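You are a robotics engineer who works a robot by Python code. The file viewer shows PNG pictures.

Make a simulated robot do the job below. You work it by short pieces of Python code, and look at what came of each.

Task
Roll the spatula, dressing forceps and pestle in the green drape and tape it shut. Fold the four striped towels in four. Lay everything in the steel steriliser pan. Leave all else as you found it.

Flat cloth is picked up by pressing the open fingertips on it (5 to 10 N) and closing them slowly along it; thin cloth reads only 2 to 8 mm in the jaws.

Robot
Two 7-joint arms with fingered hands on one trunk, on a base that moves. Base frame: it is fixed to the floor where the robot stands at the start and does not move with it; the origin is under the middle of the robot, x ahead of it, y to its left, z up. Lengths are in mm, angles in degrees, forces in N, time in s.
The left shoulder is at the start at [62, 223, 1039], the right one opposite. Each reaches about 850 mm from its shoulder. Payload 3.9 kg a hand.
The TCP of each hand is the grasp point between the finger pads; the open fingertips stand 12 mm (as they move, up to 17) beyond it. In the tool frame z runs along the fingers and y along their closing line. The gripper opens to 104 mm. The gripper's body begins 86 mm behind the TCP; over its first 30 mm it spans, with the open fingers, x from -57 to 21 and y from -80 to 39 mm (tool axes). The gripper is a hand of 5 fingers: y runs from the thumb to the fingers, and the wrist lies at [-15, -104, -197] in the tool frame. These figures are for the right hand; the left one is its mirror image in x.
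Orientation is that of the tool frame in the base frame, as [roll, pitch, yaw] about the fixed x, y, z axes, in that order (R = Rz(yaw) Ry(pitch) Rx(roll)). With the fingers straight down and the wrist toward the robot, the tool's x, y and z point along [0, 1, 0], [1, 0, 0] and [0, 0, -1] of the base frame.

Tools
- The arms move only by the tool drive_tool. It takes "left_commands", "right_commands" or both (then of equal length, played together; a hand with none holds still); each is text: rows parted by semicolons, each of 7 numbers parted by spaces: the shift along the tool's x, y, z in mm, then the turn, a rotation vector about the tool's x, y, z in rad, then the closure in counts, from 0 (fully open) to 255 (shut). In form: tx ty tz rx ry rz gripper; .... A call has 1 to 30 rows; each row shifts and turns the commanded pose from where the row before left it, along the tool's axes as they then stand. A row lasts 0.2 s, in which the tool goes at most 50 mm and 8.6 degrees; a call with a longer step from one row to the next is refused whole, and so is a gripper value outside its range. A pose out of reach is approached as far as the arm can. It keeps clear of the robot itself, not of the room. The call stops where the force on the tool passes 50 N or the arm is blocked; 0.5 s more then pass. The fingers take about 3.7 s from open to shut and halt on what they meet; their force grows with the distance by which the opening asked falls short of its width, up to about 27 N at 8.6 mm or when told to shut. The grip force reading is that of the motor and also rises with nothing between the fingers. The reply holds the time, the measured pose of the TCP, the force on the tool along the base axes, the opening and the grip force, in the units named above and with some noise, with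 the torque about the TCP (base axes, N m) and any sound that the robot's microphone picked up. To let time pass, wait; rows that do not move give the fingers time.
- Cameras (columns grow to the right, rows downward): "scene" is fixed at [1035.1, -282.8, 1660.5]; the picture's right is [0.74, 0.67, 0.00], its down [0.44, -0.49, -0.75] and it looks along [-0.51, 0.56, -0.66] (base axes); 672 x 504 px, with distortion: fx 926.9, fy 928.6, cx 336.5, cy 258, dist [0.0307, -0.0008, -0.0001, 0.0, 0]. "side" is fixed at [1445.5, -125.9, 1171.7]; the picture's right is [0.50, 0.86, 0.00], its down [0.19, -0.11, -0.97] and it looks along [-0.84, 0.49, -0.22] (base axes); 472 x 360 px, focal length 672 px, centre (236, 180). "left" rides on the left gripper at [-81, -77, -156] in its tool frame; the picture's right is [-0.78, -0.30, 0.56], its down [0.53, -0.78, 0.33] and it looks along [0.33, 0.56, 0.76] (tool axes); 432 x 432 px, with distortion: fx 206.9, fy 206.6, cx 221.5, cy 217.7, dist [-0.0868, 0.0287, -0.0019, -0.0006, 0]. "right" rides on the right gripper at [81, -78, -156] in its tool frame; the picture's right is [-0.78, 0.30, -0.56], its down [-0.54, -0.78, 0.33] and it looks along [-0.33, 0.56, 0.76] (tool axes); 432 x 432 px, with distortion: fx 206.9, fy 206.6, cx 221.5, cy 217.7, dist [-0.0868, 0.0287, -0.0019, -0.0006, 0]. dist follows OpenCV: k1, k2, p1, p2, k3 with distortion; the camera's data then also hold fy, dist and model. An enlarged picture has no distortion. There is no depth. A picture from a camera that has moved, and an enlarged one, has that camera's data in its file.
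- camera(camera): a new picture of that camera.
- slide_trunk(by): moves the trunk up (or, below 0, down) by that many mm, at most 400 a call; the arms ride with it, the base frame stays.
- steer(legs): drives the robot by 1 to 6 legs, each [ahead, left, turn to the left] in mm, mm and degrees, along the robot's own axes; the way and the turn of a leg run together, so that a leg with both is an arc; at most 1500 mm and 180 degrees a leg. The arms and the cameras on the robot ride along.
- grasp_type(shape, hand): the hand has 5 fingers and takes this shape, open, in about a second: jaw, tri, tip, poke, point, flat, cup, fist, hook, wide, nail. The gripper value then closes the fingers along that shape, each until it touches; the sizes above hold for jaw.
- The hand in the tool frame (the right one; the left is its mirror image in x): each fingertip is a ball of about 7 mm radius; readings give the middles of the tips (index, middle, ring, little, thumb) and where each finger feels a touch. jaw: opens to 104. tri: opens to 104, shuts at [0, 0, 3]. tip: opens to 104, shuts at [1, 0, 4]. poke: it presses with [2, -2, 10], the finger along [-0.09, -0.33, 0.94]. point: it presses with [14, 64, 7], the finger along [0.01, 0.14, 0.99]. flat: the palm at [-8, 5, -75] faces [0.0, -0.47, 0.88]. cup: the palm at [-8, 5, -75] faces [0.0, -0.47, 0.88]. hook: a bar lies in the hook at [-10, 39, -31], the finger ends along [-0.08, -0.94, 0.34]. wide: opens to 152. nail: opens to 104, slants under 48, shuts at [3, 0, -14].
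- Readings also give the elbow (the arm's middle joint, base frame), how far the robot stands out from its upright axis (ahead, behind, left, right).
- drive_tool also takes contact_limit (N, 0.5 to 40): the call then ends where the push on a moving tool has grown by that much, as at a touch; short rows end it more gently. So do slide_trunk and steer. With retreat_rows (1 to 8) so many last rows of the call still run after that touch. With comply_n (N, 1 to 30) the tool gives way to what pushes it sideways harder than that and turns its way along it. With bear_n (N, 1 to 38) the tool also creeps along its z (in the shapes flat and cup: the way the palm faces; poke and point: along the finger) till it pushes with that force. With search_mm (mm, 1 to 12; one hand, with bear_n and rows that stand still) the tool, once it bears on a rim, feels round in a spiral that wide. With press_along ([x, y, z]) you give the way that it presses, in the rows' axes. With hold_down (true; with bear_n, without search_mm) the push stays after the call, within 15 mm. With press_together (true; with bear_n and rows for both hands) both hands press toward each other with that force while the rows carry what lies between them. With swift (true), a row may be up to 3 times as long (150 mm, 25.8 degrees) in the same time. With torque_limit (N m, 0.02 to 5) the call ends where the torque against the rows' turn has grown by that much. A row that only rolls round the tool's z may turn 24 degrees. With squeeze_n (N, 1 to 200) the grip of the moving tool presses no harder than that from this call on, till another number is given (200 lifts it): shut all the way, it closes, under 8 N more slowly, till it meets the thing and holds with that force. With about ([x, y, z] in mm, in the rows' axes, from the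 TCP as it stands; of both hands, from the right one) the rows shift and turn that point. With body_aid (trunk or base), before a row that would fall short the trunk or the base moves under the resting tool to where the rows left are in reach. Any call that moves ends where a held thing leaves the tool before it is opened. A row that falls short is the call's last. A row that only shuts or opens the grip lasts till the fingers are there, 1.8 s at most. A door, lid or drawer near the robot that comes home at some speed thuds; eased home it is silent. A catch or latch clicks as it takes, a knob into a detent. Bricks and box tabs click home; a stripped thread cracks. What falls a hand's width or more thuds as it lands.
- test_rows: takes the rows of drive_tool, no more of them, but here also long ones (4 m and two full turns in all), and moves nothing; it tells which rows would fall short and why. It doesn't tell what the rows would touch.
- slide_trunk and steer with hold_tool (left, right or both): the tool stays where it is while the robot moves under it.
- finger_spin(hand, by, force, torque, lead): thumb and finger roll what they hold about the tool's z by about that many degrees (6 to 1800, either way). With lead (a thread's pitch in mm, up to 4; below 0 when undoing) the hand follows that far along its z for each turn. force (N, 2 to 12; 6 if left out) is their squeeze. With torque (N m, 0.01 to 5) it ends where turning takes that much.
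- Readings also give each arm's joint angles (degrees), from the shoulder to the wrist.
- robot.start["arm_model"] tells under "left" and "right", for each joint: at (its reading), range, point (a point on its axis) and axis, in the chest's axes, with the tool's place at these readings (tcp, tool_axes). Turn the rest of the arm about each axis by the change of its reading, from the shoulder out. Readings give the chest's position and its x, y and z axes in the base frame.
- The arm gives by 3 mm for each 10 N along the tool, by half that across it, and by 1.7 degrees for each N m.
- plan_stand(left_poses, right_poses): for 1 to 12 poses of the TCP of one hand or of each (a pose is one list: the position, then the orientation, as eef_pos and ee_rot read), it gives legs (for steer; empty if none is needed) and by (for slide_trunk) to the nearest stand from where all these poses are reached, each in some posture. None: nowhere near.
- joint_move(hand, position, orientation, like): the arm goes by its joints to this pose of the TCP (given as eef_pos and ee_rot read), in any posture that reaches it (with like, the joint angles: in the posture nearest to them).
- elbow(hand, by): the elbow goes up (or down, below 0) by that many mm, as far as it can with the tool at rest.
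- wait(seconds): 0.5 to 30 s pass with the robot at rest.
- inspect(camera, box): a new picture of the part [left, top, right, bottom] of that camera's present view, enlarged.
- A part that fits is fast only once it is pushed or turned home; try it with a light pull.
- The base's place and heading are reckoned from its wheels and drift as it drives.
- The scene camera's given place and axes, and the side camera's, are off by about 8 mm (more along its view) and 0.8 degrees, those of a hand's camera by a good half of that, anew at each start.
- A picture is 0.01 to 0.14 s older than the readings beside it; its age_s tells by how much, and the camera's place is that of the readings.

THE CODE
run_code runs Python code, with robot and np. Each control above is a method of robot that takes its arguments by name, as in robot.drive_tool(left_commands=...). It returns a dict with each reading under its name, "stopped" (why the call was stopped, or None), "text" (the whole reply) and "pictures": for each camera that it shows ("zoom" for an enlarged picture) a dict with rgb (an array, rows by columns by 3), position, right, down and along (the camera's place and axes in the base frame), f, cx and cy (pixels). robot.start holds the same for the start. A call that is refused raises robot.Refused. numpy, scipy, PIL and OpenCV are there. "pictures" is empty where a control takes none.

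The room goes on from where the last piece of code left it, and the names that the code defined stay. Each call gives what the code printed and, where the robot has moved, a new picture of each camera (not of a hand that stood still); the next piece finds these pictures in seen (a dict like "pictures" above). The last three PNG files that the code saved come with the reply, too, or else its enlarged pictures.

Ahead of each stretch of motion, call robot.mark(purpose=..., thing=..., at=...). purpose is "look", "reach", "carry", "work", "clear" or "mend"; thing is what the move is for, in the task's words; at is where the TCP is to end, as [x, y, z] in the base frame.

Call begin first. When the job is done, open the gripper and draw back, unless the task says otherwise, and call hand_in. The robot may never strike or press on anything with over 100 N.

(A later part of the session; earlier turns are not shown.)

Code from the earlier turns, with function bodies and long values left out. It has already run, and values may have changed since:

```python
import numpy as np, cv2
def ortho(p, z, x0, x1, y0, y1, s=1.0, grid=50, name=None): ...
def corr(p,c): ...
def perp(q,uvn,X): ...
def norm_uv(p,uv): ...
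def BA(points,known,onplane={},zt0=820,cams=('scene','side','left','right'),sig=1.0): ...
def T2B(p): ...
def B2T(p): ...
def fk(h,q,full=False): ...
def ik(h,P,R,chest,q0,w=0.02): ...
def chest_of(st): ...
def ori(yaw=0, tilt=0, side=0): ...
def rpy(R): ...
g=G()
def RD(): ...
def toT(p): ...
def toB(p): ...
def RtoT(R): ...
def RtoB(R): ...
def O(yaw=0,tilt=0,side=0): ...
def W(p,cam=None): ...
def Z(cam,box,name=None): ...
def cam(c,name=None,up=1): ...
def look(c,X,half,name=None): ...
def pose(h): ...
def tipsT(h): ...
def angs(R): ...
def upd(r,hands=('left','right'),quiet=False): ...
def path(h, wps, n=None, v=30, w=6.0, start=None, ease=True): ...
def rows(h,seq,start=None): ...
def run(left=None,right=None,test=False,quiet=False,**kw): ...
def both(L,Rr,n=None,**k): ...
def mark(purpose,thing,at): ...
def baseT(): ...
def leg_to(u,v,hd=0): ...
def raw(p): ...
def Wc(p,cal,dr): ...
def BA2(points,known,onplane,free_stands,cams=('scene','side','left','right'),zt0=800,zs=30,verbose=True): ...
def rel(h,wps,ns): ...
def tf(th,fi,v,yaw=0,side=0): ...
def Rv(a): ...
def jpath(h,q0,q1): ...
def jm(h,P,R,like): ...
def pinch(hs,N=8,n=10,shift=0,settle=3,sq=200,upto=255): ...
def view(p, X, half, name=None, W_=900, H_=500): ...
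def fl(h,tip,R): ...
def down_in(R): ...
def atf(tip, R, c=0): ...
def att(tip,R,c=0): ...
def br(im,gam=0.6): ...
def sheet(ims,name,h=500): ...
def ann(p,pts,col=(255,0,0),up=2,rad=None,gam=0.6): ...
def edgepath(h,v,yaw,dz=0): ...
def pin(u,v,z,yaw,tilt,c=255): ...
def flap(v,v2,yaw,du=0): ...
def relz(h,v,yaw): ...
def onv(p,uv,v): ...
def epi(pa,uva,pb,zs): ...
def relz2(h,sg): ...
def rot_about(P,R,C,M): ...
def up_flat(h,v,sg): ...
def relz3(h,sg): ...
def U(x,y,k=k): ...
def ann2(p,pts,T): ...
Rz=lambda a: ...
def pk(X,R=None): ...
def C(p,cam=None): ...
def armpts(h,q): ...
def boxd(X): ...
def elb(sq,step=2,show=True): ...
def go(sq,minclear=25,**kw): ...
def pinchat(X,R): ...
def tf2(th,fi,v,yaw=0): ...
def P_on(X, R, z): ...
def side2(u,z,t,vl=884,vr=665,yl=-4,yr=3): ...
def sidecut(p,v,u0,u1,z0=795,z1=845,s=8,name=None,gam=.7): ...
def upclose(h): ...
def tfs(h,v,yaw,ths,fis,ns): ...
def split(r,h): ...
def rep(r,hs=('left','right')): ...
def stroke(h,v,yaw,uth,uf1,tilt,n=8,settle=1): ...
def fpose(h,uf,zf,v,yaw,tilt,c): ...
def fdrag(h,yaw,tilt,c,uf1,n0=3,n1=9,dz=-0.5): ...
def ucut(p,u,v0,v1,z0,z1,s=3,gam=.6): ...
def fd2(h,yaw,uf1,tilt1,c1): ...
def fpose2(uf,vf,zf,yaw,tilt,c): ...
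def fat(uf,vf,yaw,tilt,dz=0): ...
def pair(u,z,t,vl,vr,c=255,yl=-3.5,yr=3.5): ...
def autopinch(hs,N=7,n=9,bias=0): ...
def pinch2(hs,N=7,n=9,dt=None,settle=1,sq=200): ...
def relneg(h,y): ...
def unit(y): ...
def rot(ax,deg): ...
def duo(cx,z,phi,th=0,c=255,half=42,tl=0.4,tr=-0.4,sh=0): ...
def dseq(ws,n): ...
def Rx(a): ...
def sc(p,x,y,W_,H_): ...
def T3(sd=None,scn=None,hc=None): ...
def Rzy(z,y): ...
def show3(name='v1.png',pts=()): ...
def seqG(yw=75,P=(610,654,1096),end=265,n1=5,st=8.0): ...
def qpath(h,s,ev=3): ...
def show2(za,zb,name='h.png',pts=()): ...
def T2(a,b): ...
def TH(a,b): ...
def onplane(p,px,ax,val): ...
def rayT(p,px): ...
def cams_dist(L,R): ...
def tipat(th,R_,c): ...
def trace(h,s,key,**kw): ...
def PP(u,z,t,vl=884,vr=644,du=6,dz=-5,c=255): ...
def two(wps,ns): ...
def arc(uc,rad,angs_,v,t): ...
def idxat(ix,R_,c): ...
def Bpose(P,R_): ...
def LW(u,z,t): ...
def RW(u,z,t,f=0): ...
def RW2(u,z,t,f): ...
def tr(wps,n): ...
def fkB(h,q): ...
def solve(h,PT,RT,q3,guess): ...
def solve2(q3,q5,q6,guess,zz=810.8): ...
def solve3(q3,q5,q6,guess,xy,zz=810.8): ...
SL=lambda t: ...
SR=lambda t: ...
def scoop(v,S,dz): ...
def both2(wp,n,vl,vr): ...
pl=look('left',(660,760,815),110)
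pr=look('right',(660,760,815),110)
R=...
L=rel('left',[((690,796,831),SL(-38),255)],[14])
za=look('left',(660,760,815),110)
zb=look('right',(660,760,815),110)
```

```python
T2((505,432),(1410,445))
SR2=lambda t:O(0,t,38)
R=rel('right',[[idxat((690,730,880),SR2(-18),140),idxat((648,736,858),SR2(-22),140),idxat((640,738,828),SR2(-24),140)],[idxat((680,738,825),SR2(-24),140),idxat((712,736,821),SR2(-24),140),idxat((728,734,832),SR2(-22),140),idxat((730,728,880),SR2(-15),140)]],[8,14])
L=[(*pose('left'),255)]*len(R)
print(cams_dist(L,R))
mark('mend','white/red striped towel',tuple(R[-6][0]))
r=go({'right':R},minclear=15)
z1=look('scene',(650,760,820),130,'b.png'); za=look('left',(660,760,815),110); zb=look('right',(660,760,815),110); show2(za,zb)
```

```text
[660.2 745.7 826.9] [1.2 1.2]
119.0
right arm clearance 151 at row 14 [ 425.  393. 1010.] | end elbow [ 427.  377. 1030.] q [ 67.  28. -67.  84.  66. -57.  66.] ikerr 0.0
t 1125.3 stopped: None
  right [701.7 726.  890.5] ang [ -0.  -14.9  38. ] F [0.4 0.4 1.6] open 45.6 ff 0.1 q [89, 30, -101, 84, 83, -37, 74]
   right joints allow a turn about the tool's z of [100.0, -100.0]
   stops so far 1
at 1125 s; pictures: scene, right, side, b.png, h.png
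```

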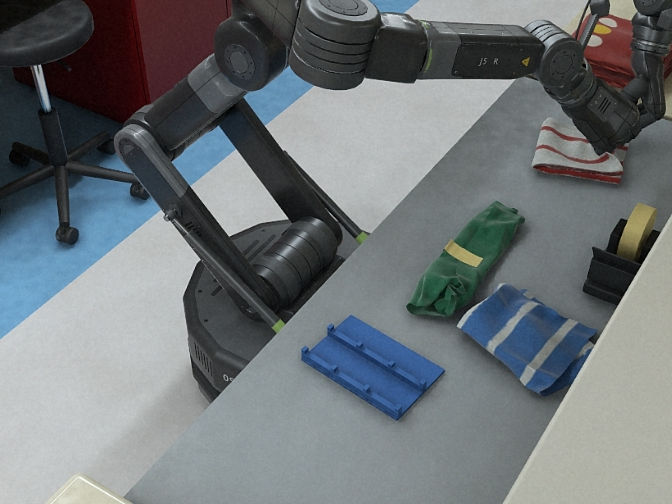

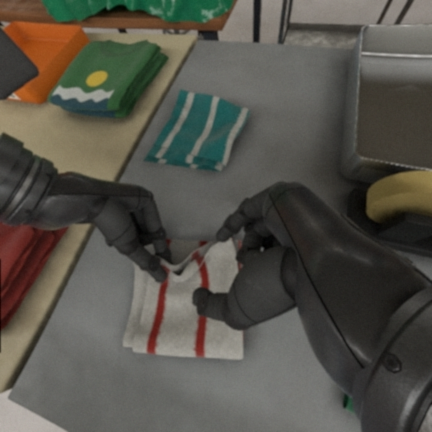

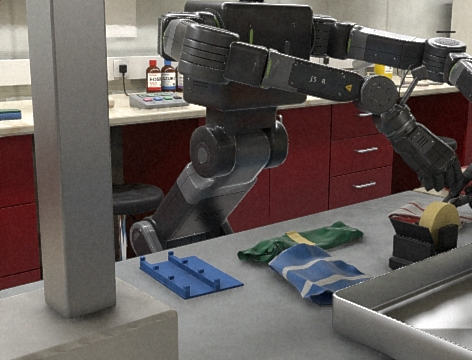

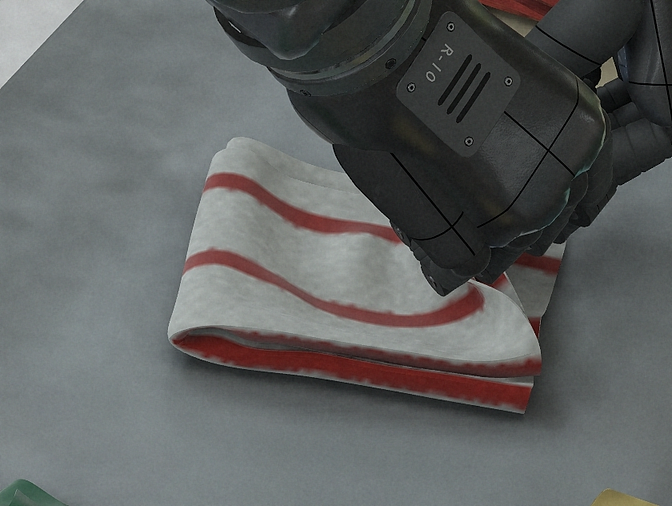

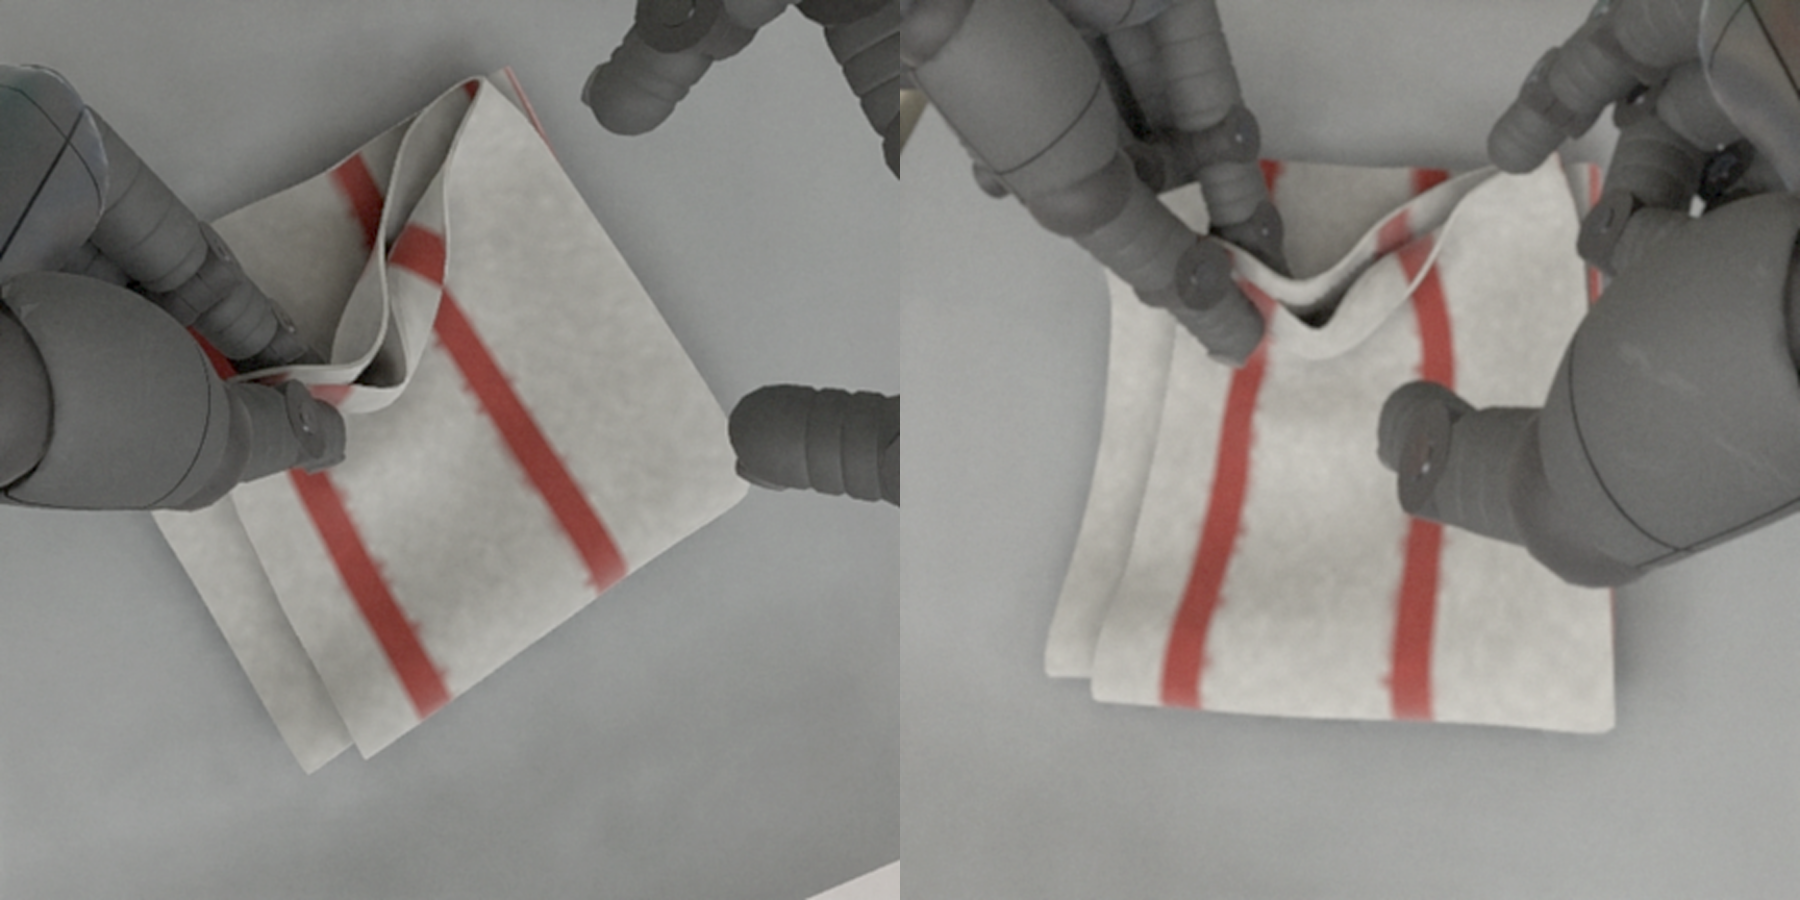

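```python
SLy=lambda t,y:O(y,t,-32)
L=rel('left',[[((702,800,829),SLy(-40,10),255)],[((705,801,829),SLy(-40,12),215),((722,804,829),SLy(-40,12),190),((742,808,830),SLy(-38,12),170),((752,811,852),SLy(-30,8),150),((740,815,895),SLy(-15,0),130)]],[4,15])
R=rel('right',[[((690,690,925),O(0,-5,34),130),((660,640,960),O(0,10,25),120)]],[19])
print(cams_dist(L,R))
mark('clear','white/red striped towel',(740,815,895))
c=elb({'left':L,'right':R})
for k in range(4):
    r=run(left=L,right=R)
    if not(r['stopped'] and 'left the tool' in r['stopped']): break
    Pq=pose('left')[0]; i=int(np.argmin([np.linalg.norm(x[0]-Pq) for x in L]))+1; g.grip['left']=L[i-1][2]; L=L[i:];R=R[i:]
    if not L: break
z1=look('scene',(670,770,820),130,'b.png'); za=look('left',(670,770,815),110,'c.png'); ortho(z1,808,560,790,660,900,s=3,grid=50,name='a.png')
```

```text
152.0
left arm clearance 168 at row 4 [ 703.  919. 1018.] | end elbow [ 436. 1110. 1053.] q [ 71.  30. -67.  74.  73. -60.  53.] ikerr 0.0
right arm clearance 171 at row 0 [ 426.  375. 1031.] | end elbow [ 372.  290. 1052.] q [ 66.  46. -64. 115.  42. -61.  74.] ikerr 0.0
t 1130.4 stopped: None
  left [739.2 814.3 895.9] ang [  0.3 -14.8 -32.1] F [ 0.5 -0.2  0.4] open 49.8 ff 0.0 q [90, 32, -100, 75, 93, -42, 57]
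  right [659.7 641.1 959.8] ang [-0.1  9.9 24.9] F [0.6 0.7 1. ] open 53.5 ff 0.0 q [96, 49, -101, 115, 42, -46, 94]
   left joints allow a turn about the tool's z of [80.0, -80.0]
   right joints allow a turn about the tool's z of [120.0, -360.0]
   stops so far 1
at 1130 s; pictures: scene, right, left, side, b.png, c.png, a.png
```

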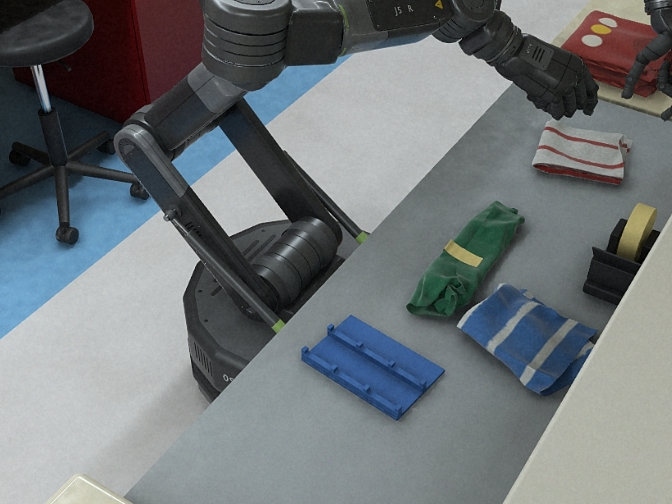

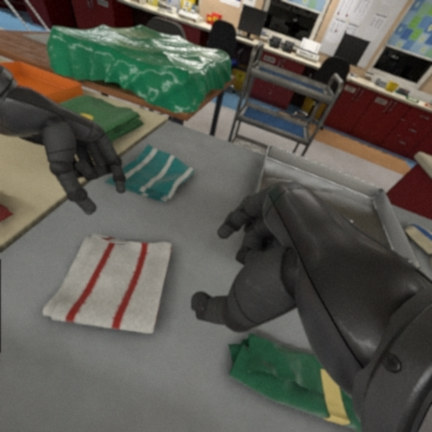

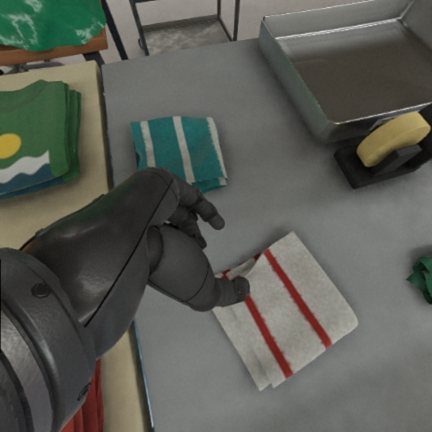

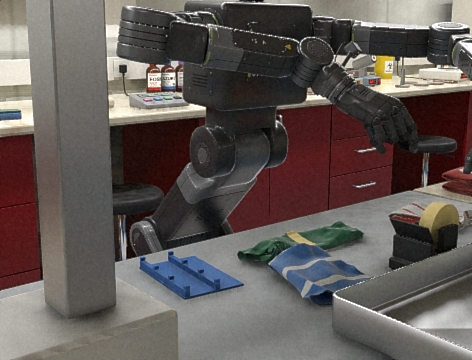

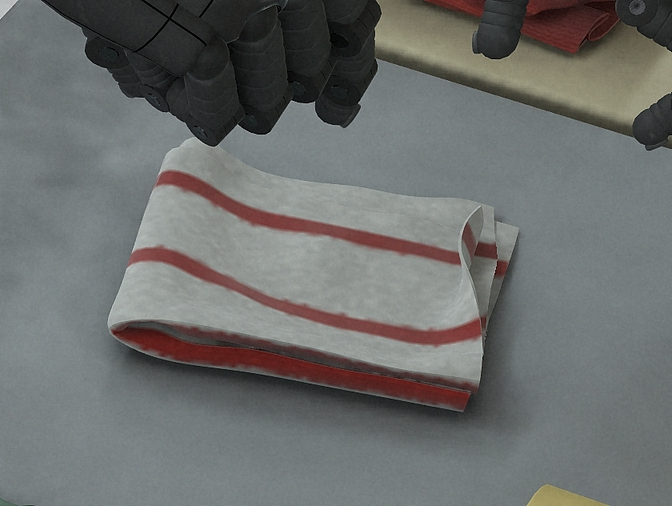

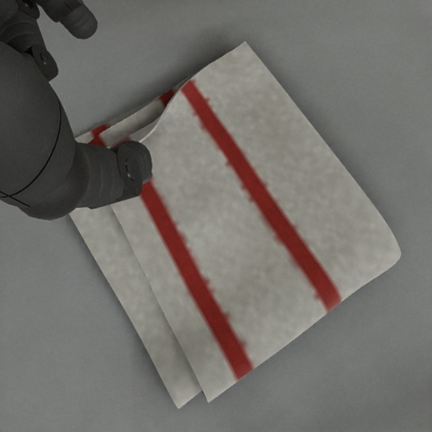

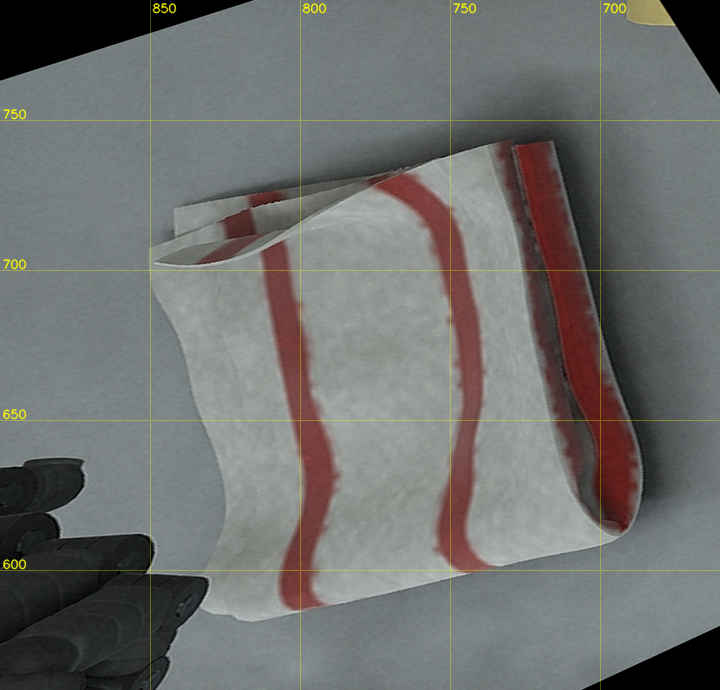

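```python
mark('reach','white/red striped towel',(662,765,813))
upd(robot.steer(legs=[leg_to(207,742,0)])); print(baseT(),pose('left')[0],pose('right')[0])
R=rel('right',[[((690,715,925),O(8,3,18),80),((664,760,865),O(12,0,15),60),((661,766,834),O(12,0,15),60)]],[11])
L=rel('left',[[((780,900,960),O(0,5,-25),120),((720,950,1020),O(0,20,-15),110)]],[11])
print(cams_dist(L,R))
r=go({'left':L,'right':R},minclear=20)
if r:
    r=run(right=rel('right',[((661,768,820),O(12,0,15),60)]*2,[2,3]),bear_n=7); rep(r,('right',))
z1=look('scene',(680,760,820),160,'b.png'); pr=cam('right','c.png',2)
```

```text
t 1132.1 stopped: None
  left [812.2 821.1 896.5] ang [  0.8 -14.8 -32.1] F [ 0.4 -0.6  0.5] open 49.8 ff 0.1 q [90, 32, -100, 75, 93, -42, 57]
  right [734.2 646.1 960.4] ang [ 0.5 10.  24.9] F [0.6 0.5 1.2] open 53.5 ff 0.0 q [96, 49, -101, 115, 42, -46, 94]
   stops so far 1
(array([206.5, 742.3]), np.float64(-0.10169554643485507)) [812.2 821.1 896.5] [734.2 646.1 960.4]
171.0
left arm clearance 189 at row 0 [ 501. 1121. 1055.] | end elbow [ 377. 1251. 1099.] q [ 68.  64. -60. 124.  43. -59.  67.] ikerr 0.0
right arm clearance 131 at row 10 [491. 389. 997.] | end elbow [491. 389. 997.] q [ 61.  26. -77. 109.  32. -70.  75.] ikerr 0.0
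t 1135.6 stopped: None
  left [ 719.6  949.7 1019.4] ang [ -0.   20.1 -15.3] F [ 0.5 -0.4  0.3] open 60.6 ff 0.0 q [103, 67, -101, 125, 42, -49, 81]
  right [661.1 766.  834.4] ang [12.1 -0.1 14.9] F [0.4 0.1 0.9] open 80.8 ff 0.1 q [86, 26, -108, 109, 38, -55, 97]
   left joints allow a turn about the tool's z of [30.0, -110.0]
   right joints allow a turn about the tool's z of [120.0, -360.0]
   stops so far 1
t 1136.7 stopped: None
  right [661.5 769.7 814.4] ang [12.   0.2 14.9] F [-0.3 -0.9  5.9] open 80.9 ff 0.1 q [84, 25, -108, 107, 35, -54, 98]
   left_mean force [0.42, -0.18, 0.55]
   right_mean force [0.13, -0.41, 4.1]
   right joints allow a turn about the tool's z of [120.0, -360.0]
   stops so far 1
right [[707.3, 780.1, 810.8], [663.1, 748.8, 857.3], [662.3, 730.7, 861.6], [614.7, 759.6, 811.3]] Nt,Nf [2.  2.1] [-0.06, 0.03, -0.03] [-0.2, -0.9, 5.9] c 60
at 1137 s; pictures: scene, right, left, side, b.png, c.png
```

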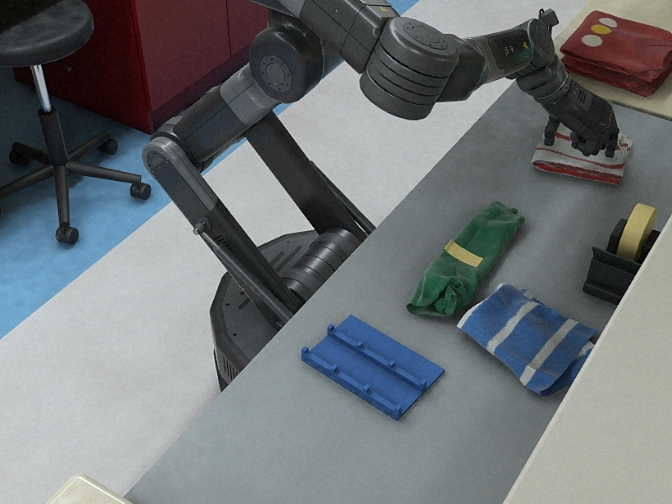

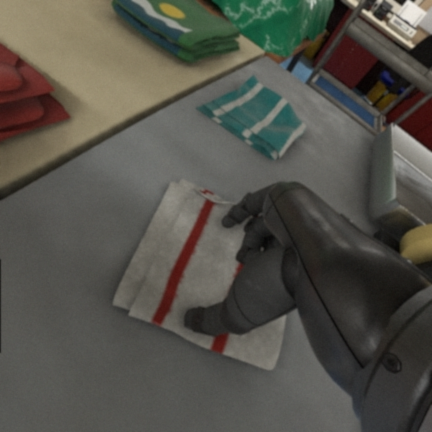

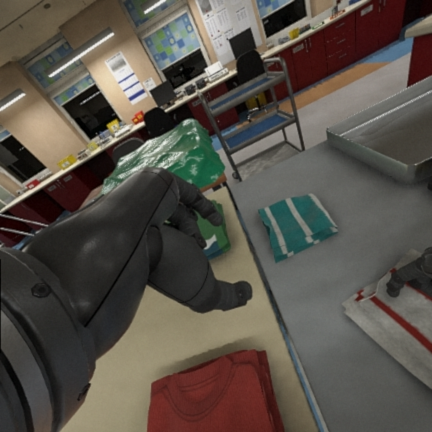

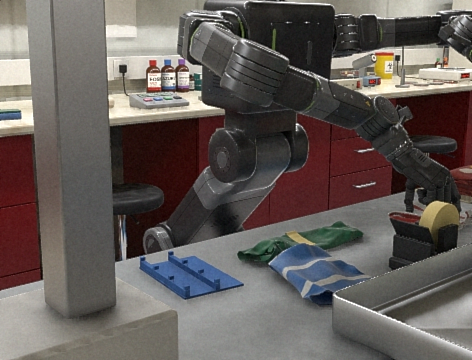

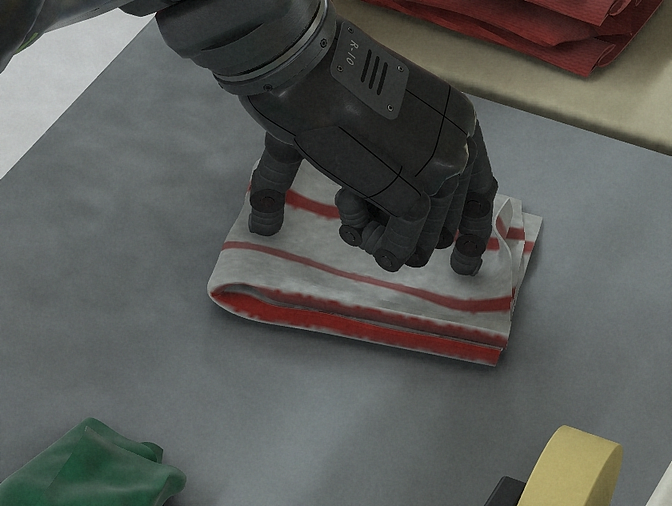

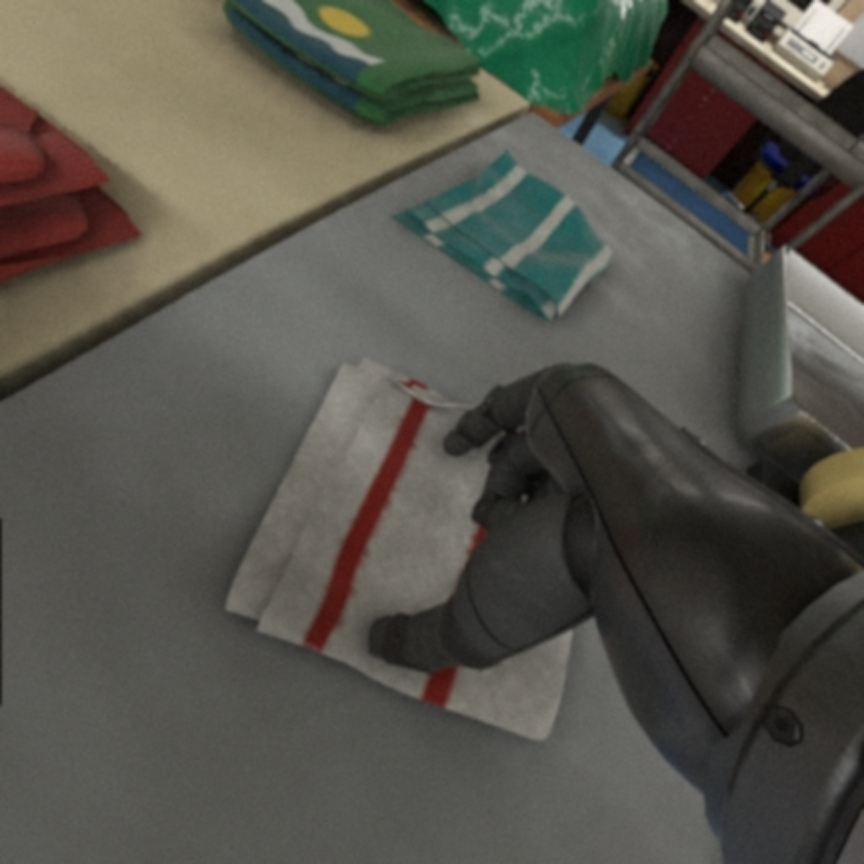

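```python
pr=cam('right'); pl=cam('left')
ortho(pr,803,560,1150,480,960,s=1.6,grid=50,name='a.png'); ortho(pl,803,560,1150,480,960,s=1.6,grid=50,name='b.png')
```

```text
at 1137 s; pictures: a.png, b.png
```

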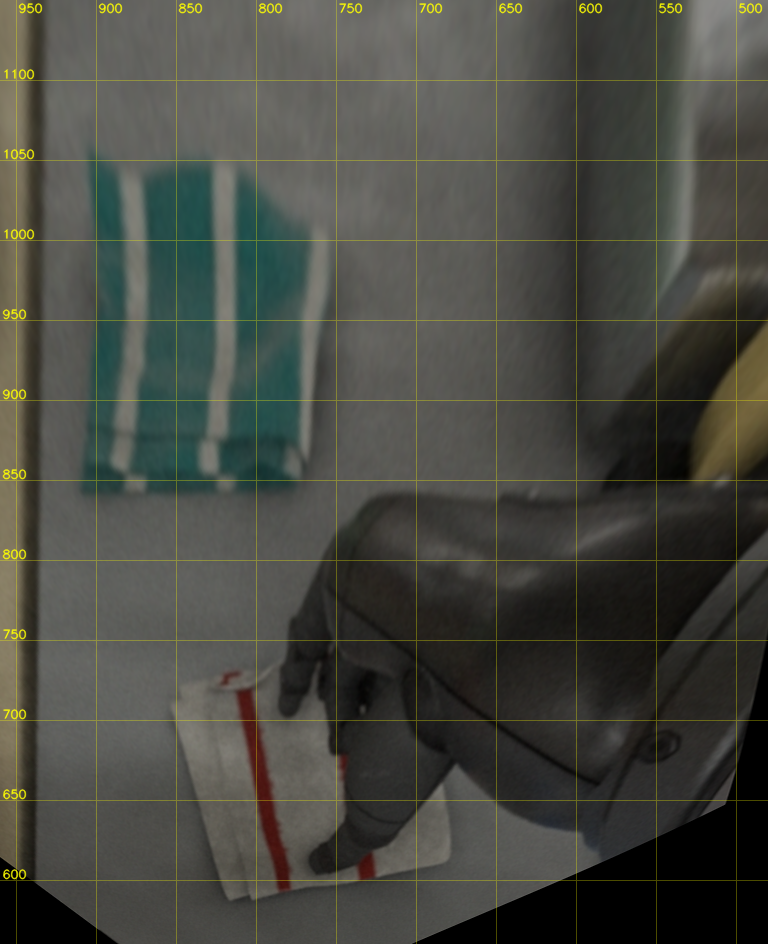

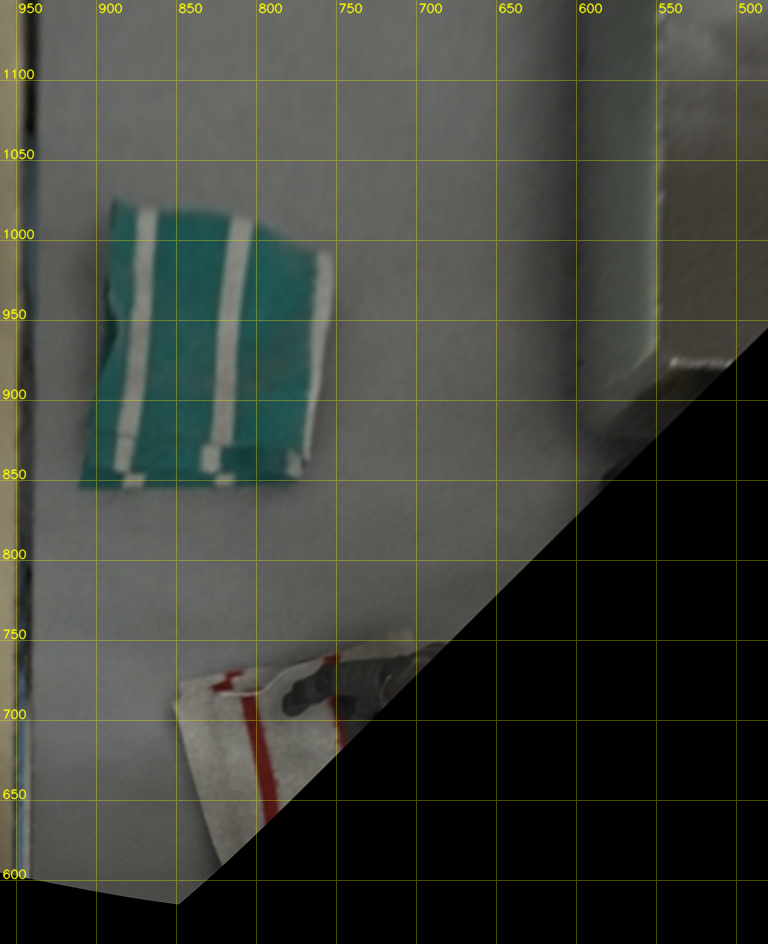

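```python
zz=813.5
R=rel('right',[[((700,730,zz),O(7,0,12),60),((755,694,zz),O(0,0,8),60),((820,688,zz),O(0,0,5),60),((880,687,zz),O(0,0,5),60)]],[20])
mark('carry','white/red striped towel',(880,687,zz))
r=go({'right':R},minclear=20,bear_n=7)
if r: rep(r,('right',))
pr=cam('right','c.png',2); pl=cam('left'); ortho(pl,806,700,1150,480,960,s=1.8,grid=50,name='b.png')
```

```text
right arm clearance 113 at row 0 [479. 395. 979.] | end elbow [ 533.  475. 1034.] q [ 70.  11. -72.  54.  41. -57.  49.] ikerr 0.0
t 1141.3 stopped: None
  right [879.5 687.8 814.2] ang [0.1 0.2 5.5] F [-1.3  0.2  7.2] open 79.0 ff 0.0 q [83, 13, -102, 55, 60, -46, 62]
   right joints allow a turn about the tool's z of [50.0, -30.0]
   stops so far 1
right [[926.5, 687.8, 810.5], [876.7, 674.3, 859.9], [872.1, 657.6, 867.0], [831.6, 687.2, 811.2]] Nt,Nf [1.4 5.8] [0.02, -0.06, 0.01] [-1.3, 0.0, 7.2] c 60
at 1142 s; pictures: scene, right, side, c.png, b.png
```

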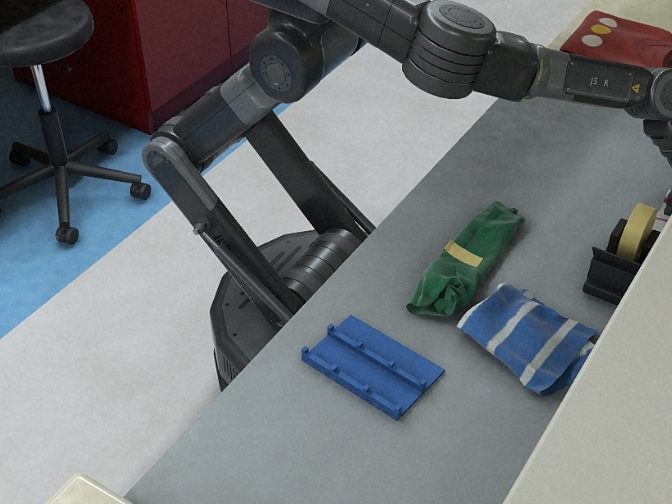

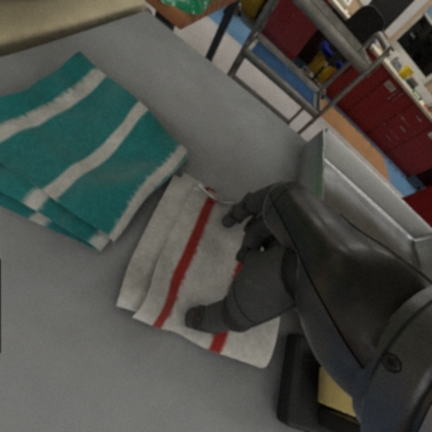

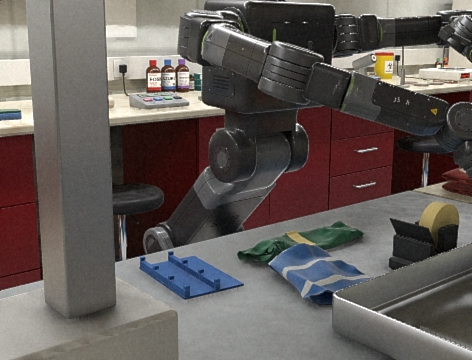

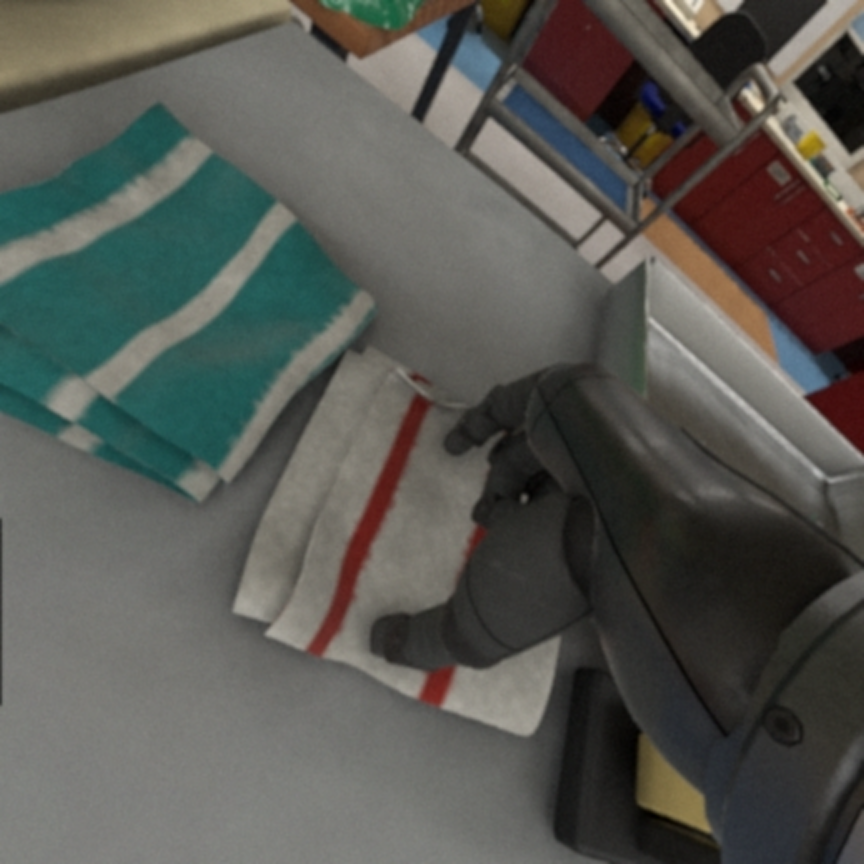

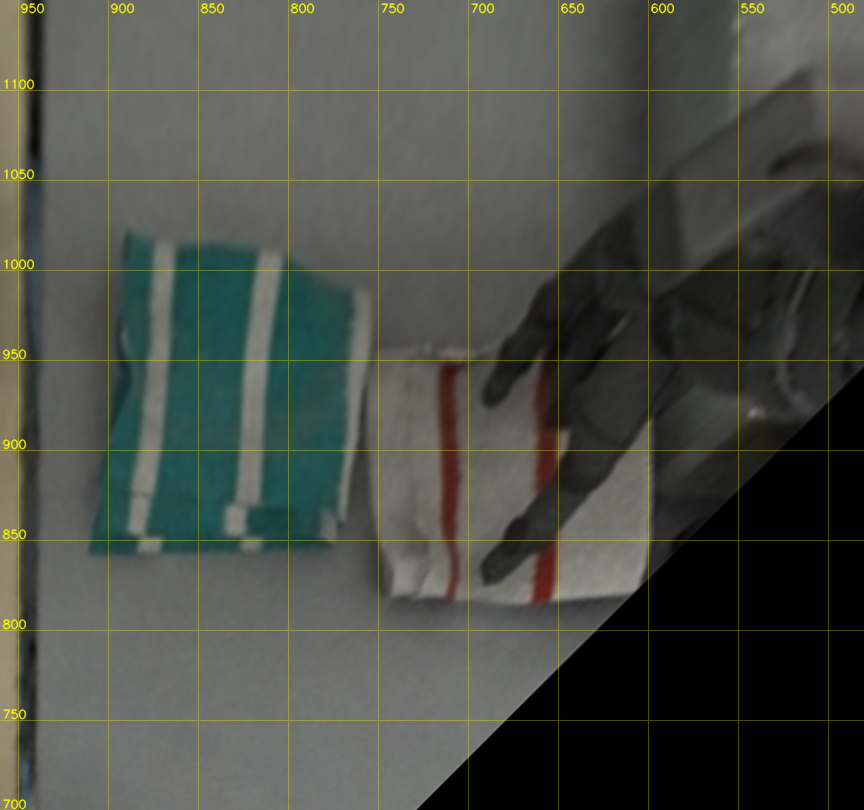

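```python
R=rel('right',[[((878,686,850),O(0,0,5),70),((830,660,950),O(0,3,10),100),((715,565,995),O(0,5,15),130)]],[14])
L=rel('left',[[((718,850,1010),O(0,12,-15),120),((715,755,995),O(0,5,-15),130)]],[14])
print(cams_dist(L,R))
mark('clear','white/red striped towel',(715,565,995))
r=go({'left':L,'right':R},minclear=10)
if r:
    mark('reach','beige/blue striped towel',(814,20,995))
    upd(robot.steer(legs=[leg_to(306,197,0)])); print(baseT())
    za=look('left',(990,40,815),190); zb=look('right',(990,40,815),190); show2(za,zb)
```

```text
111.0
left arm clearance 247 at row 2 [ 407. 1236. 1105.] | end elbow [ 523. 1114. 1151.] q [ 92.  30. -86. 111.  50. -74.  89.] ikerr 0.0
right arm clearance 168 at row 0 [ 775.  654. 1018.] | end elbow [ 424.  254. 1124.] q [ 82.  57. -73. 117.  58. -67.  67.] ikerr 0.0
t 1145.7 stopped: None
  left [716.1 756.  994.6] ang [  0.3   4.8 -14.9] F [ 0.3 -0.1  0.6] open 51.5 ff 0.0 q [103, 30, -98, 111, 55, -67, 95]
  right [715.5 566.  992.5] ang [-0.4  4.8 14.8] F [0.5 0.3 0.6] open 50.3 ff 0.1 q [101, 58, -96, 117, 60, -58, 75]
   left joints allow a turn about the tool's z of [50.0, -110.0]
   right joints allow a turn about the tool's z of [120.0, -210.0]
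   stops so far 1
t 1149.2 stopped: None
  left [820.4 219.1 994.7] ang [  0.3   4.8 -15. ] F [ 0.4 -0.1  0.4] open 51.5 ff 0.0 q [103, 30, -98, 111, 55, -67, 95]
  right [819.3  29.3 993.2] ang [-0.3  4.8 14.7] F [0.4 0.3 0.4] open 50.3 ff 0.0 q [101, 58, -96, 117, 60, -58, 75]
   stops so far 1
(array([309.6, 204.2]), np.float64(0.2983044535651453))
at 1149 s; pictures: scene, right, left, side, h.png
```

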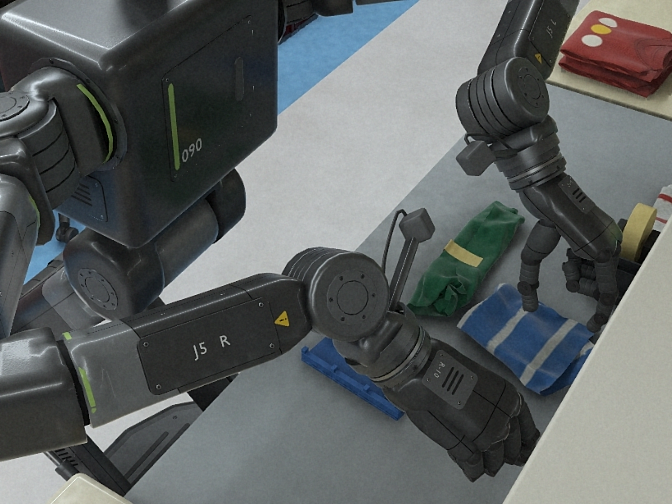

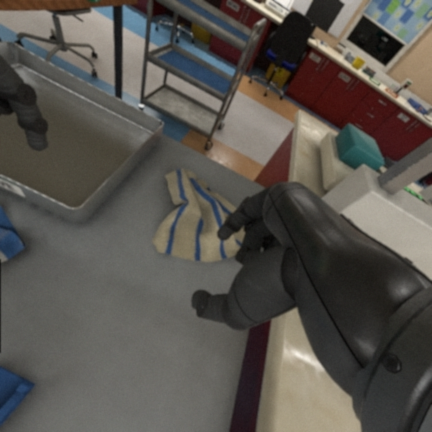

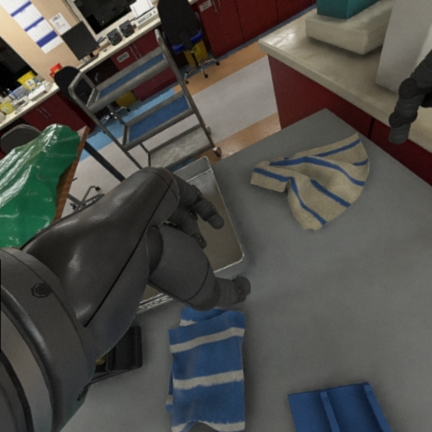

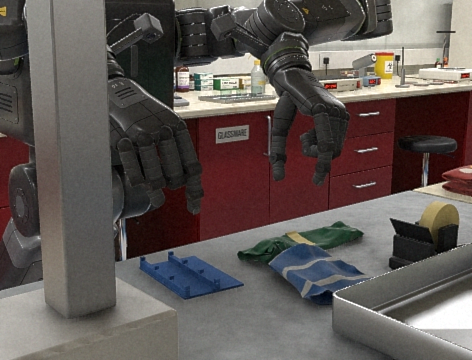

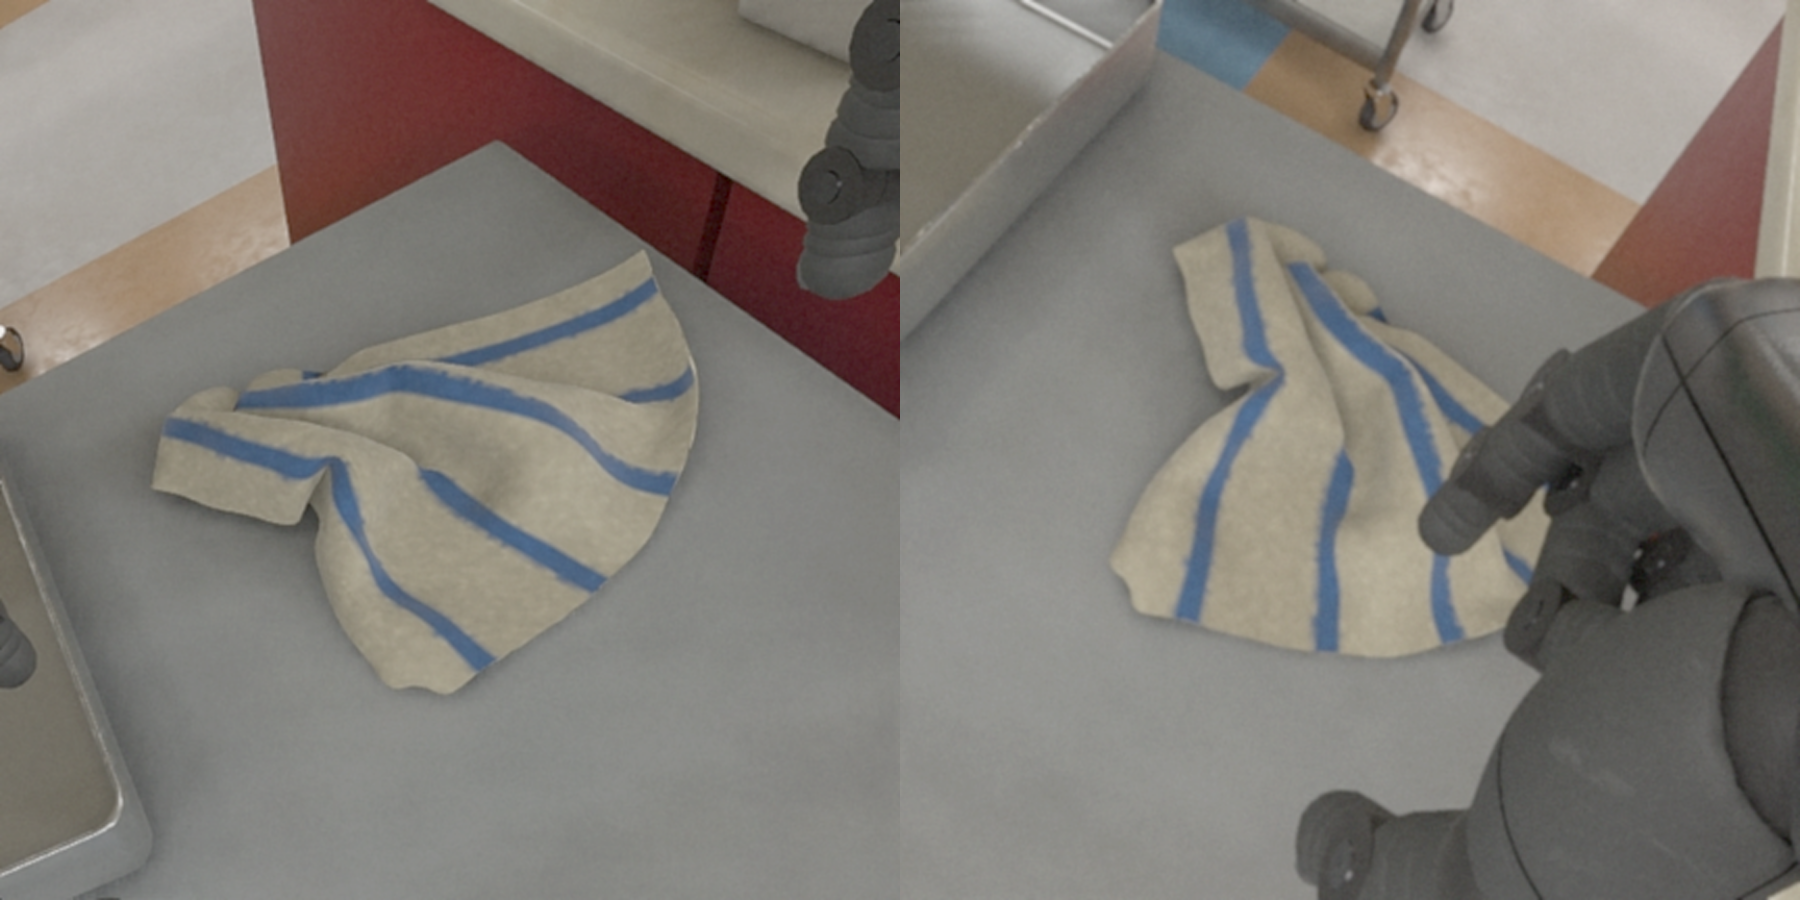

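```python
for a_,b_ in (((153,488),(1175,250)),((165,428),(1237,222)),((485,665),(1187,620)),((600,585),(1326,650)),((670,485),(1450,642)),((447,693),(1137,612)),((395,687),(1112,566)),((297,522),(1217,387))): T2(a_,b_)
for zz_ in (803,815,830): print(zz_,np.round(onplane(za,sc(za,645,252,900,900),2,zz_)),np.round(onplane(za,sc(za,656,285,900,900),2,zz_)),np.round(onplane(za,sc(za,693,378,900,900),2,zz_)))
ortho(za,805,840,1200,-120,260,s=2.2,grid=50,name='a.png')
z2=look('left',(1050,-70,815),70,'b.png'); z3=look('right',(890,100,808),50,'c.png')
```

```text
[1053.3  153.4  811.4] [0.2 0.2]
[1076.1  134.3  823.4] [0.3 0.3]
[891.3  73.5 804.9] [0.6 0.6]
[901.2  20.4 807.6] [0.4 0.4]
[926.6 -26.2 809.5] [1.4 1.4]
[887.4  91.4 803.2] [0.9 0.9]
[898.7 107.4 805.5] [0.3 0.3]
[987.2 105.1 817.7] [0.6 0.6]
803 [1055. -107.  803.] [1033.  -97.  803.] [976. -72. 803.]
815 [1044.  -97.  815.] [1023.  -87.  815.] [967. -63. 815.]
830 [1030.  -85.  830.] [1010.  -75.  830.] [957. -52. 830.]
at 1149 s; pictures: a.png, b.png, c.png
```

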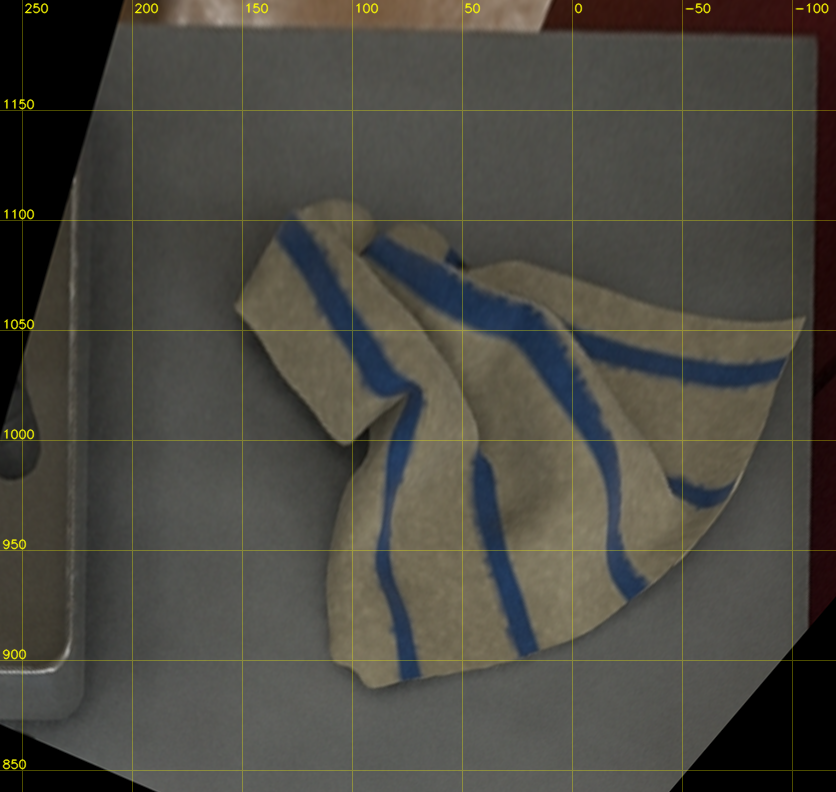

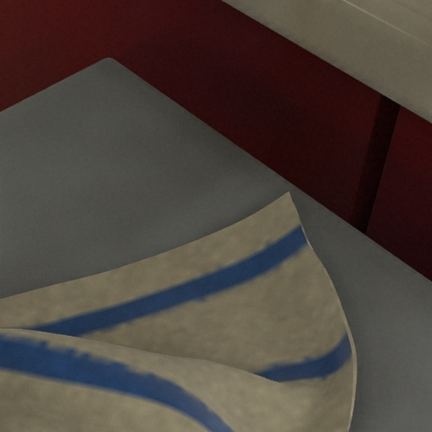

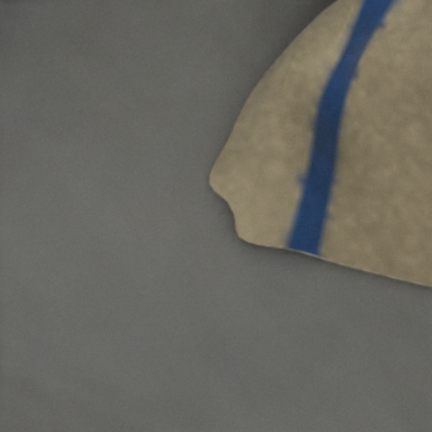

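```python
L=rel('left',[[((870,150,950),O(4,3,-10),155),((912,92,865),O(8,0,-5),176),((917,85,824),O(8,0,-5),176)]],[13])
R=rel('right',[[((740,-60,1000),O(15,8,18),140),((715,-85,995),O(20,10,18),150)]],[13])
print(cams_dist(L,R))
mark('reach','beige/blue striped towel',(917,85,812))
r=go({'left':L,'right':R},minclear=-30)
za=look('left',(915,85,808),55); zb=look('right',(915,85,808),70); show2(za,zb); print(np.round(tipsT('left')[[0,4]]))
```

```text
109.0
left arm clearance 169 at row 12 [ 809.  102. 1019.] | end elbow [ 639.  350. 1053.] q [ 74. -10. -84.  50.  35. -68.  77.] ikerr 0.0
right arm clearance 146 at row 4 [ 469. -320. 1117.] | end elbow [ 350. -349. 1163.] q [ 47.  92. -44. 124.  98. -39.  14.] ikerr 0.0
t 1152.4 stopped: None
  left [917.6  83.6 823.2] ang [ 8.1 -0.3 -4.9] F [ 0.2 -0.   1. ] open 33.7 ff 0.0 q [79, -10, -93, 49, 44, -65, 81]
  right [715.4 -85.9 994.6] ang [20.1 10.1 18. ] F [0.6 0.5 0.9] open 43.3 ff 0.0 q [99, 92, -96, 124, 97, -41, 14]
   left joints allow a turn about the tool's z of [80.0, -20.0]
   right joints allow a turn about the tool's z of [150.0, -190.0]
   stops so far 1
[[941.  87. 819.]
 [894.  80. 819.]]
at 1152 s; pictures: scene, right, left, side, h.png
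```

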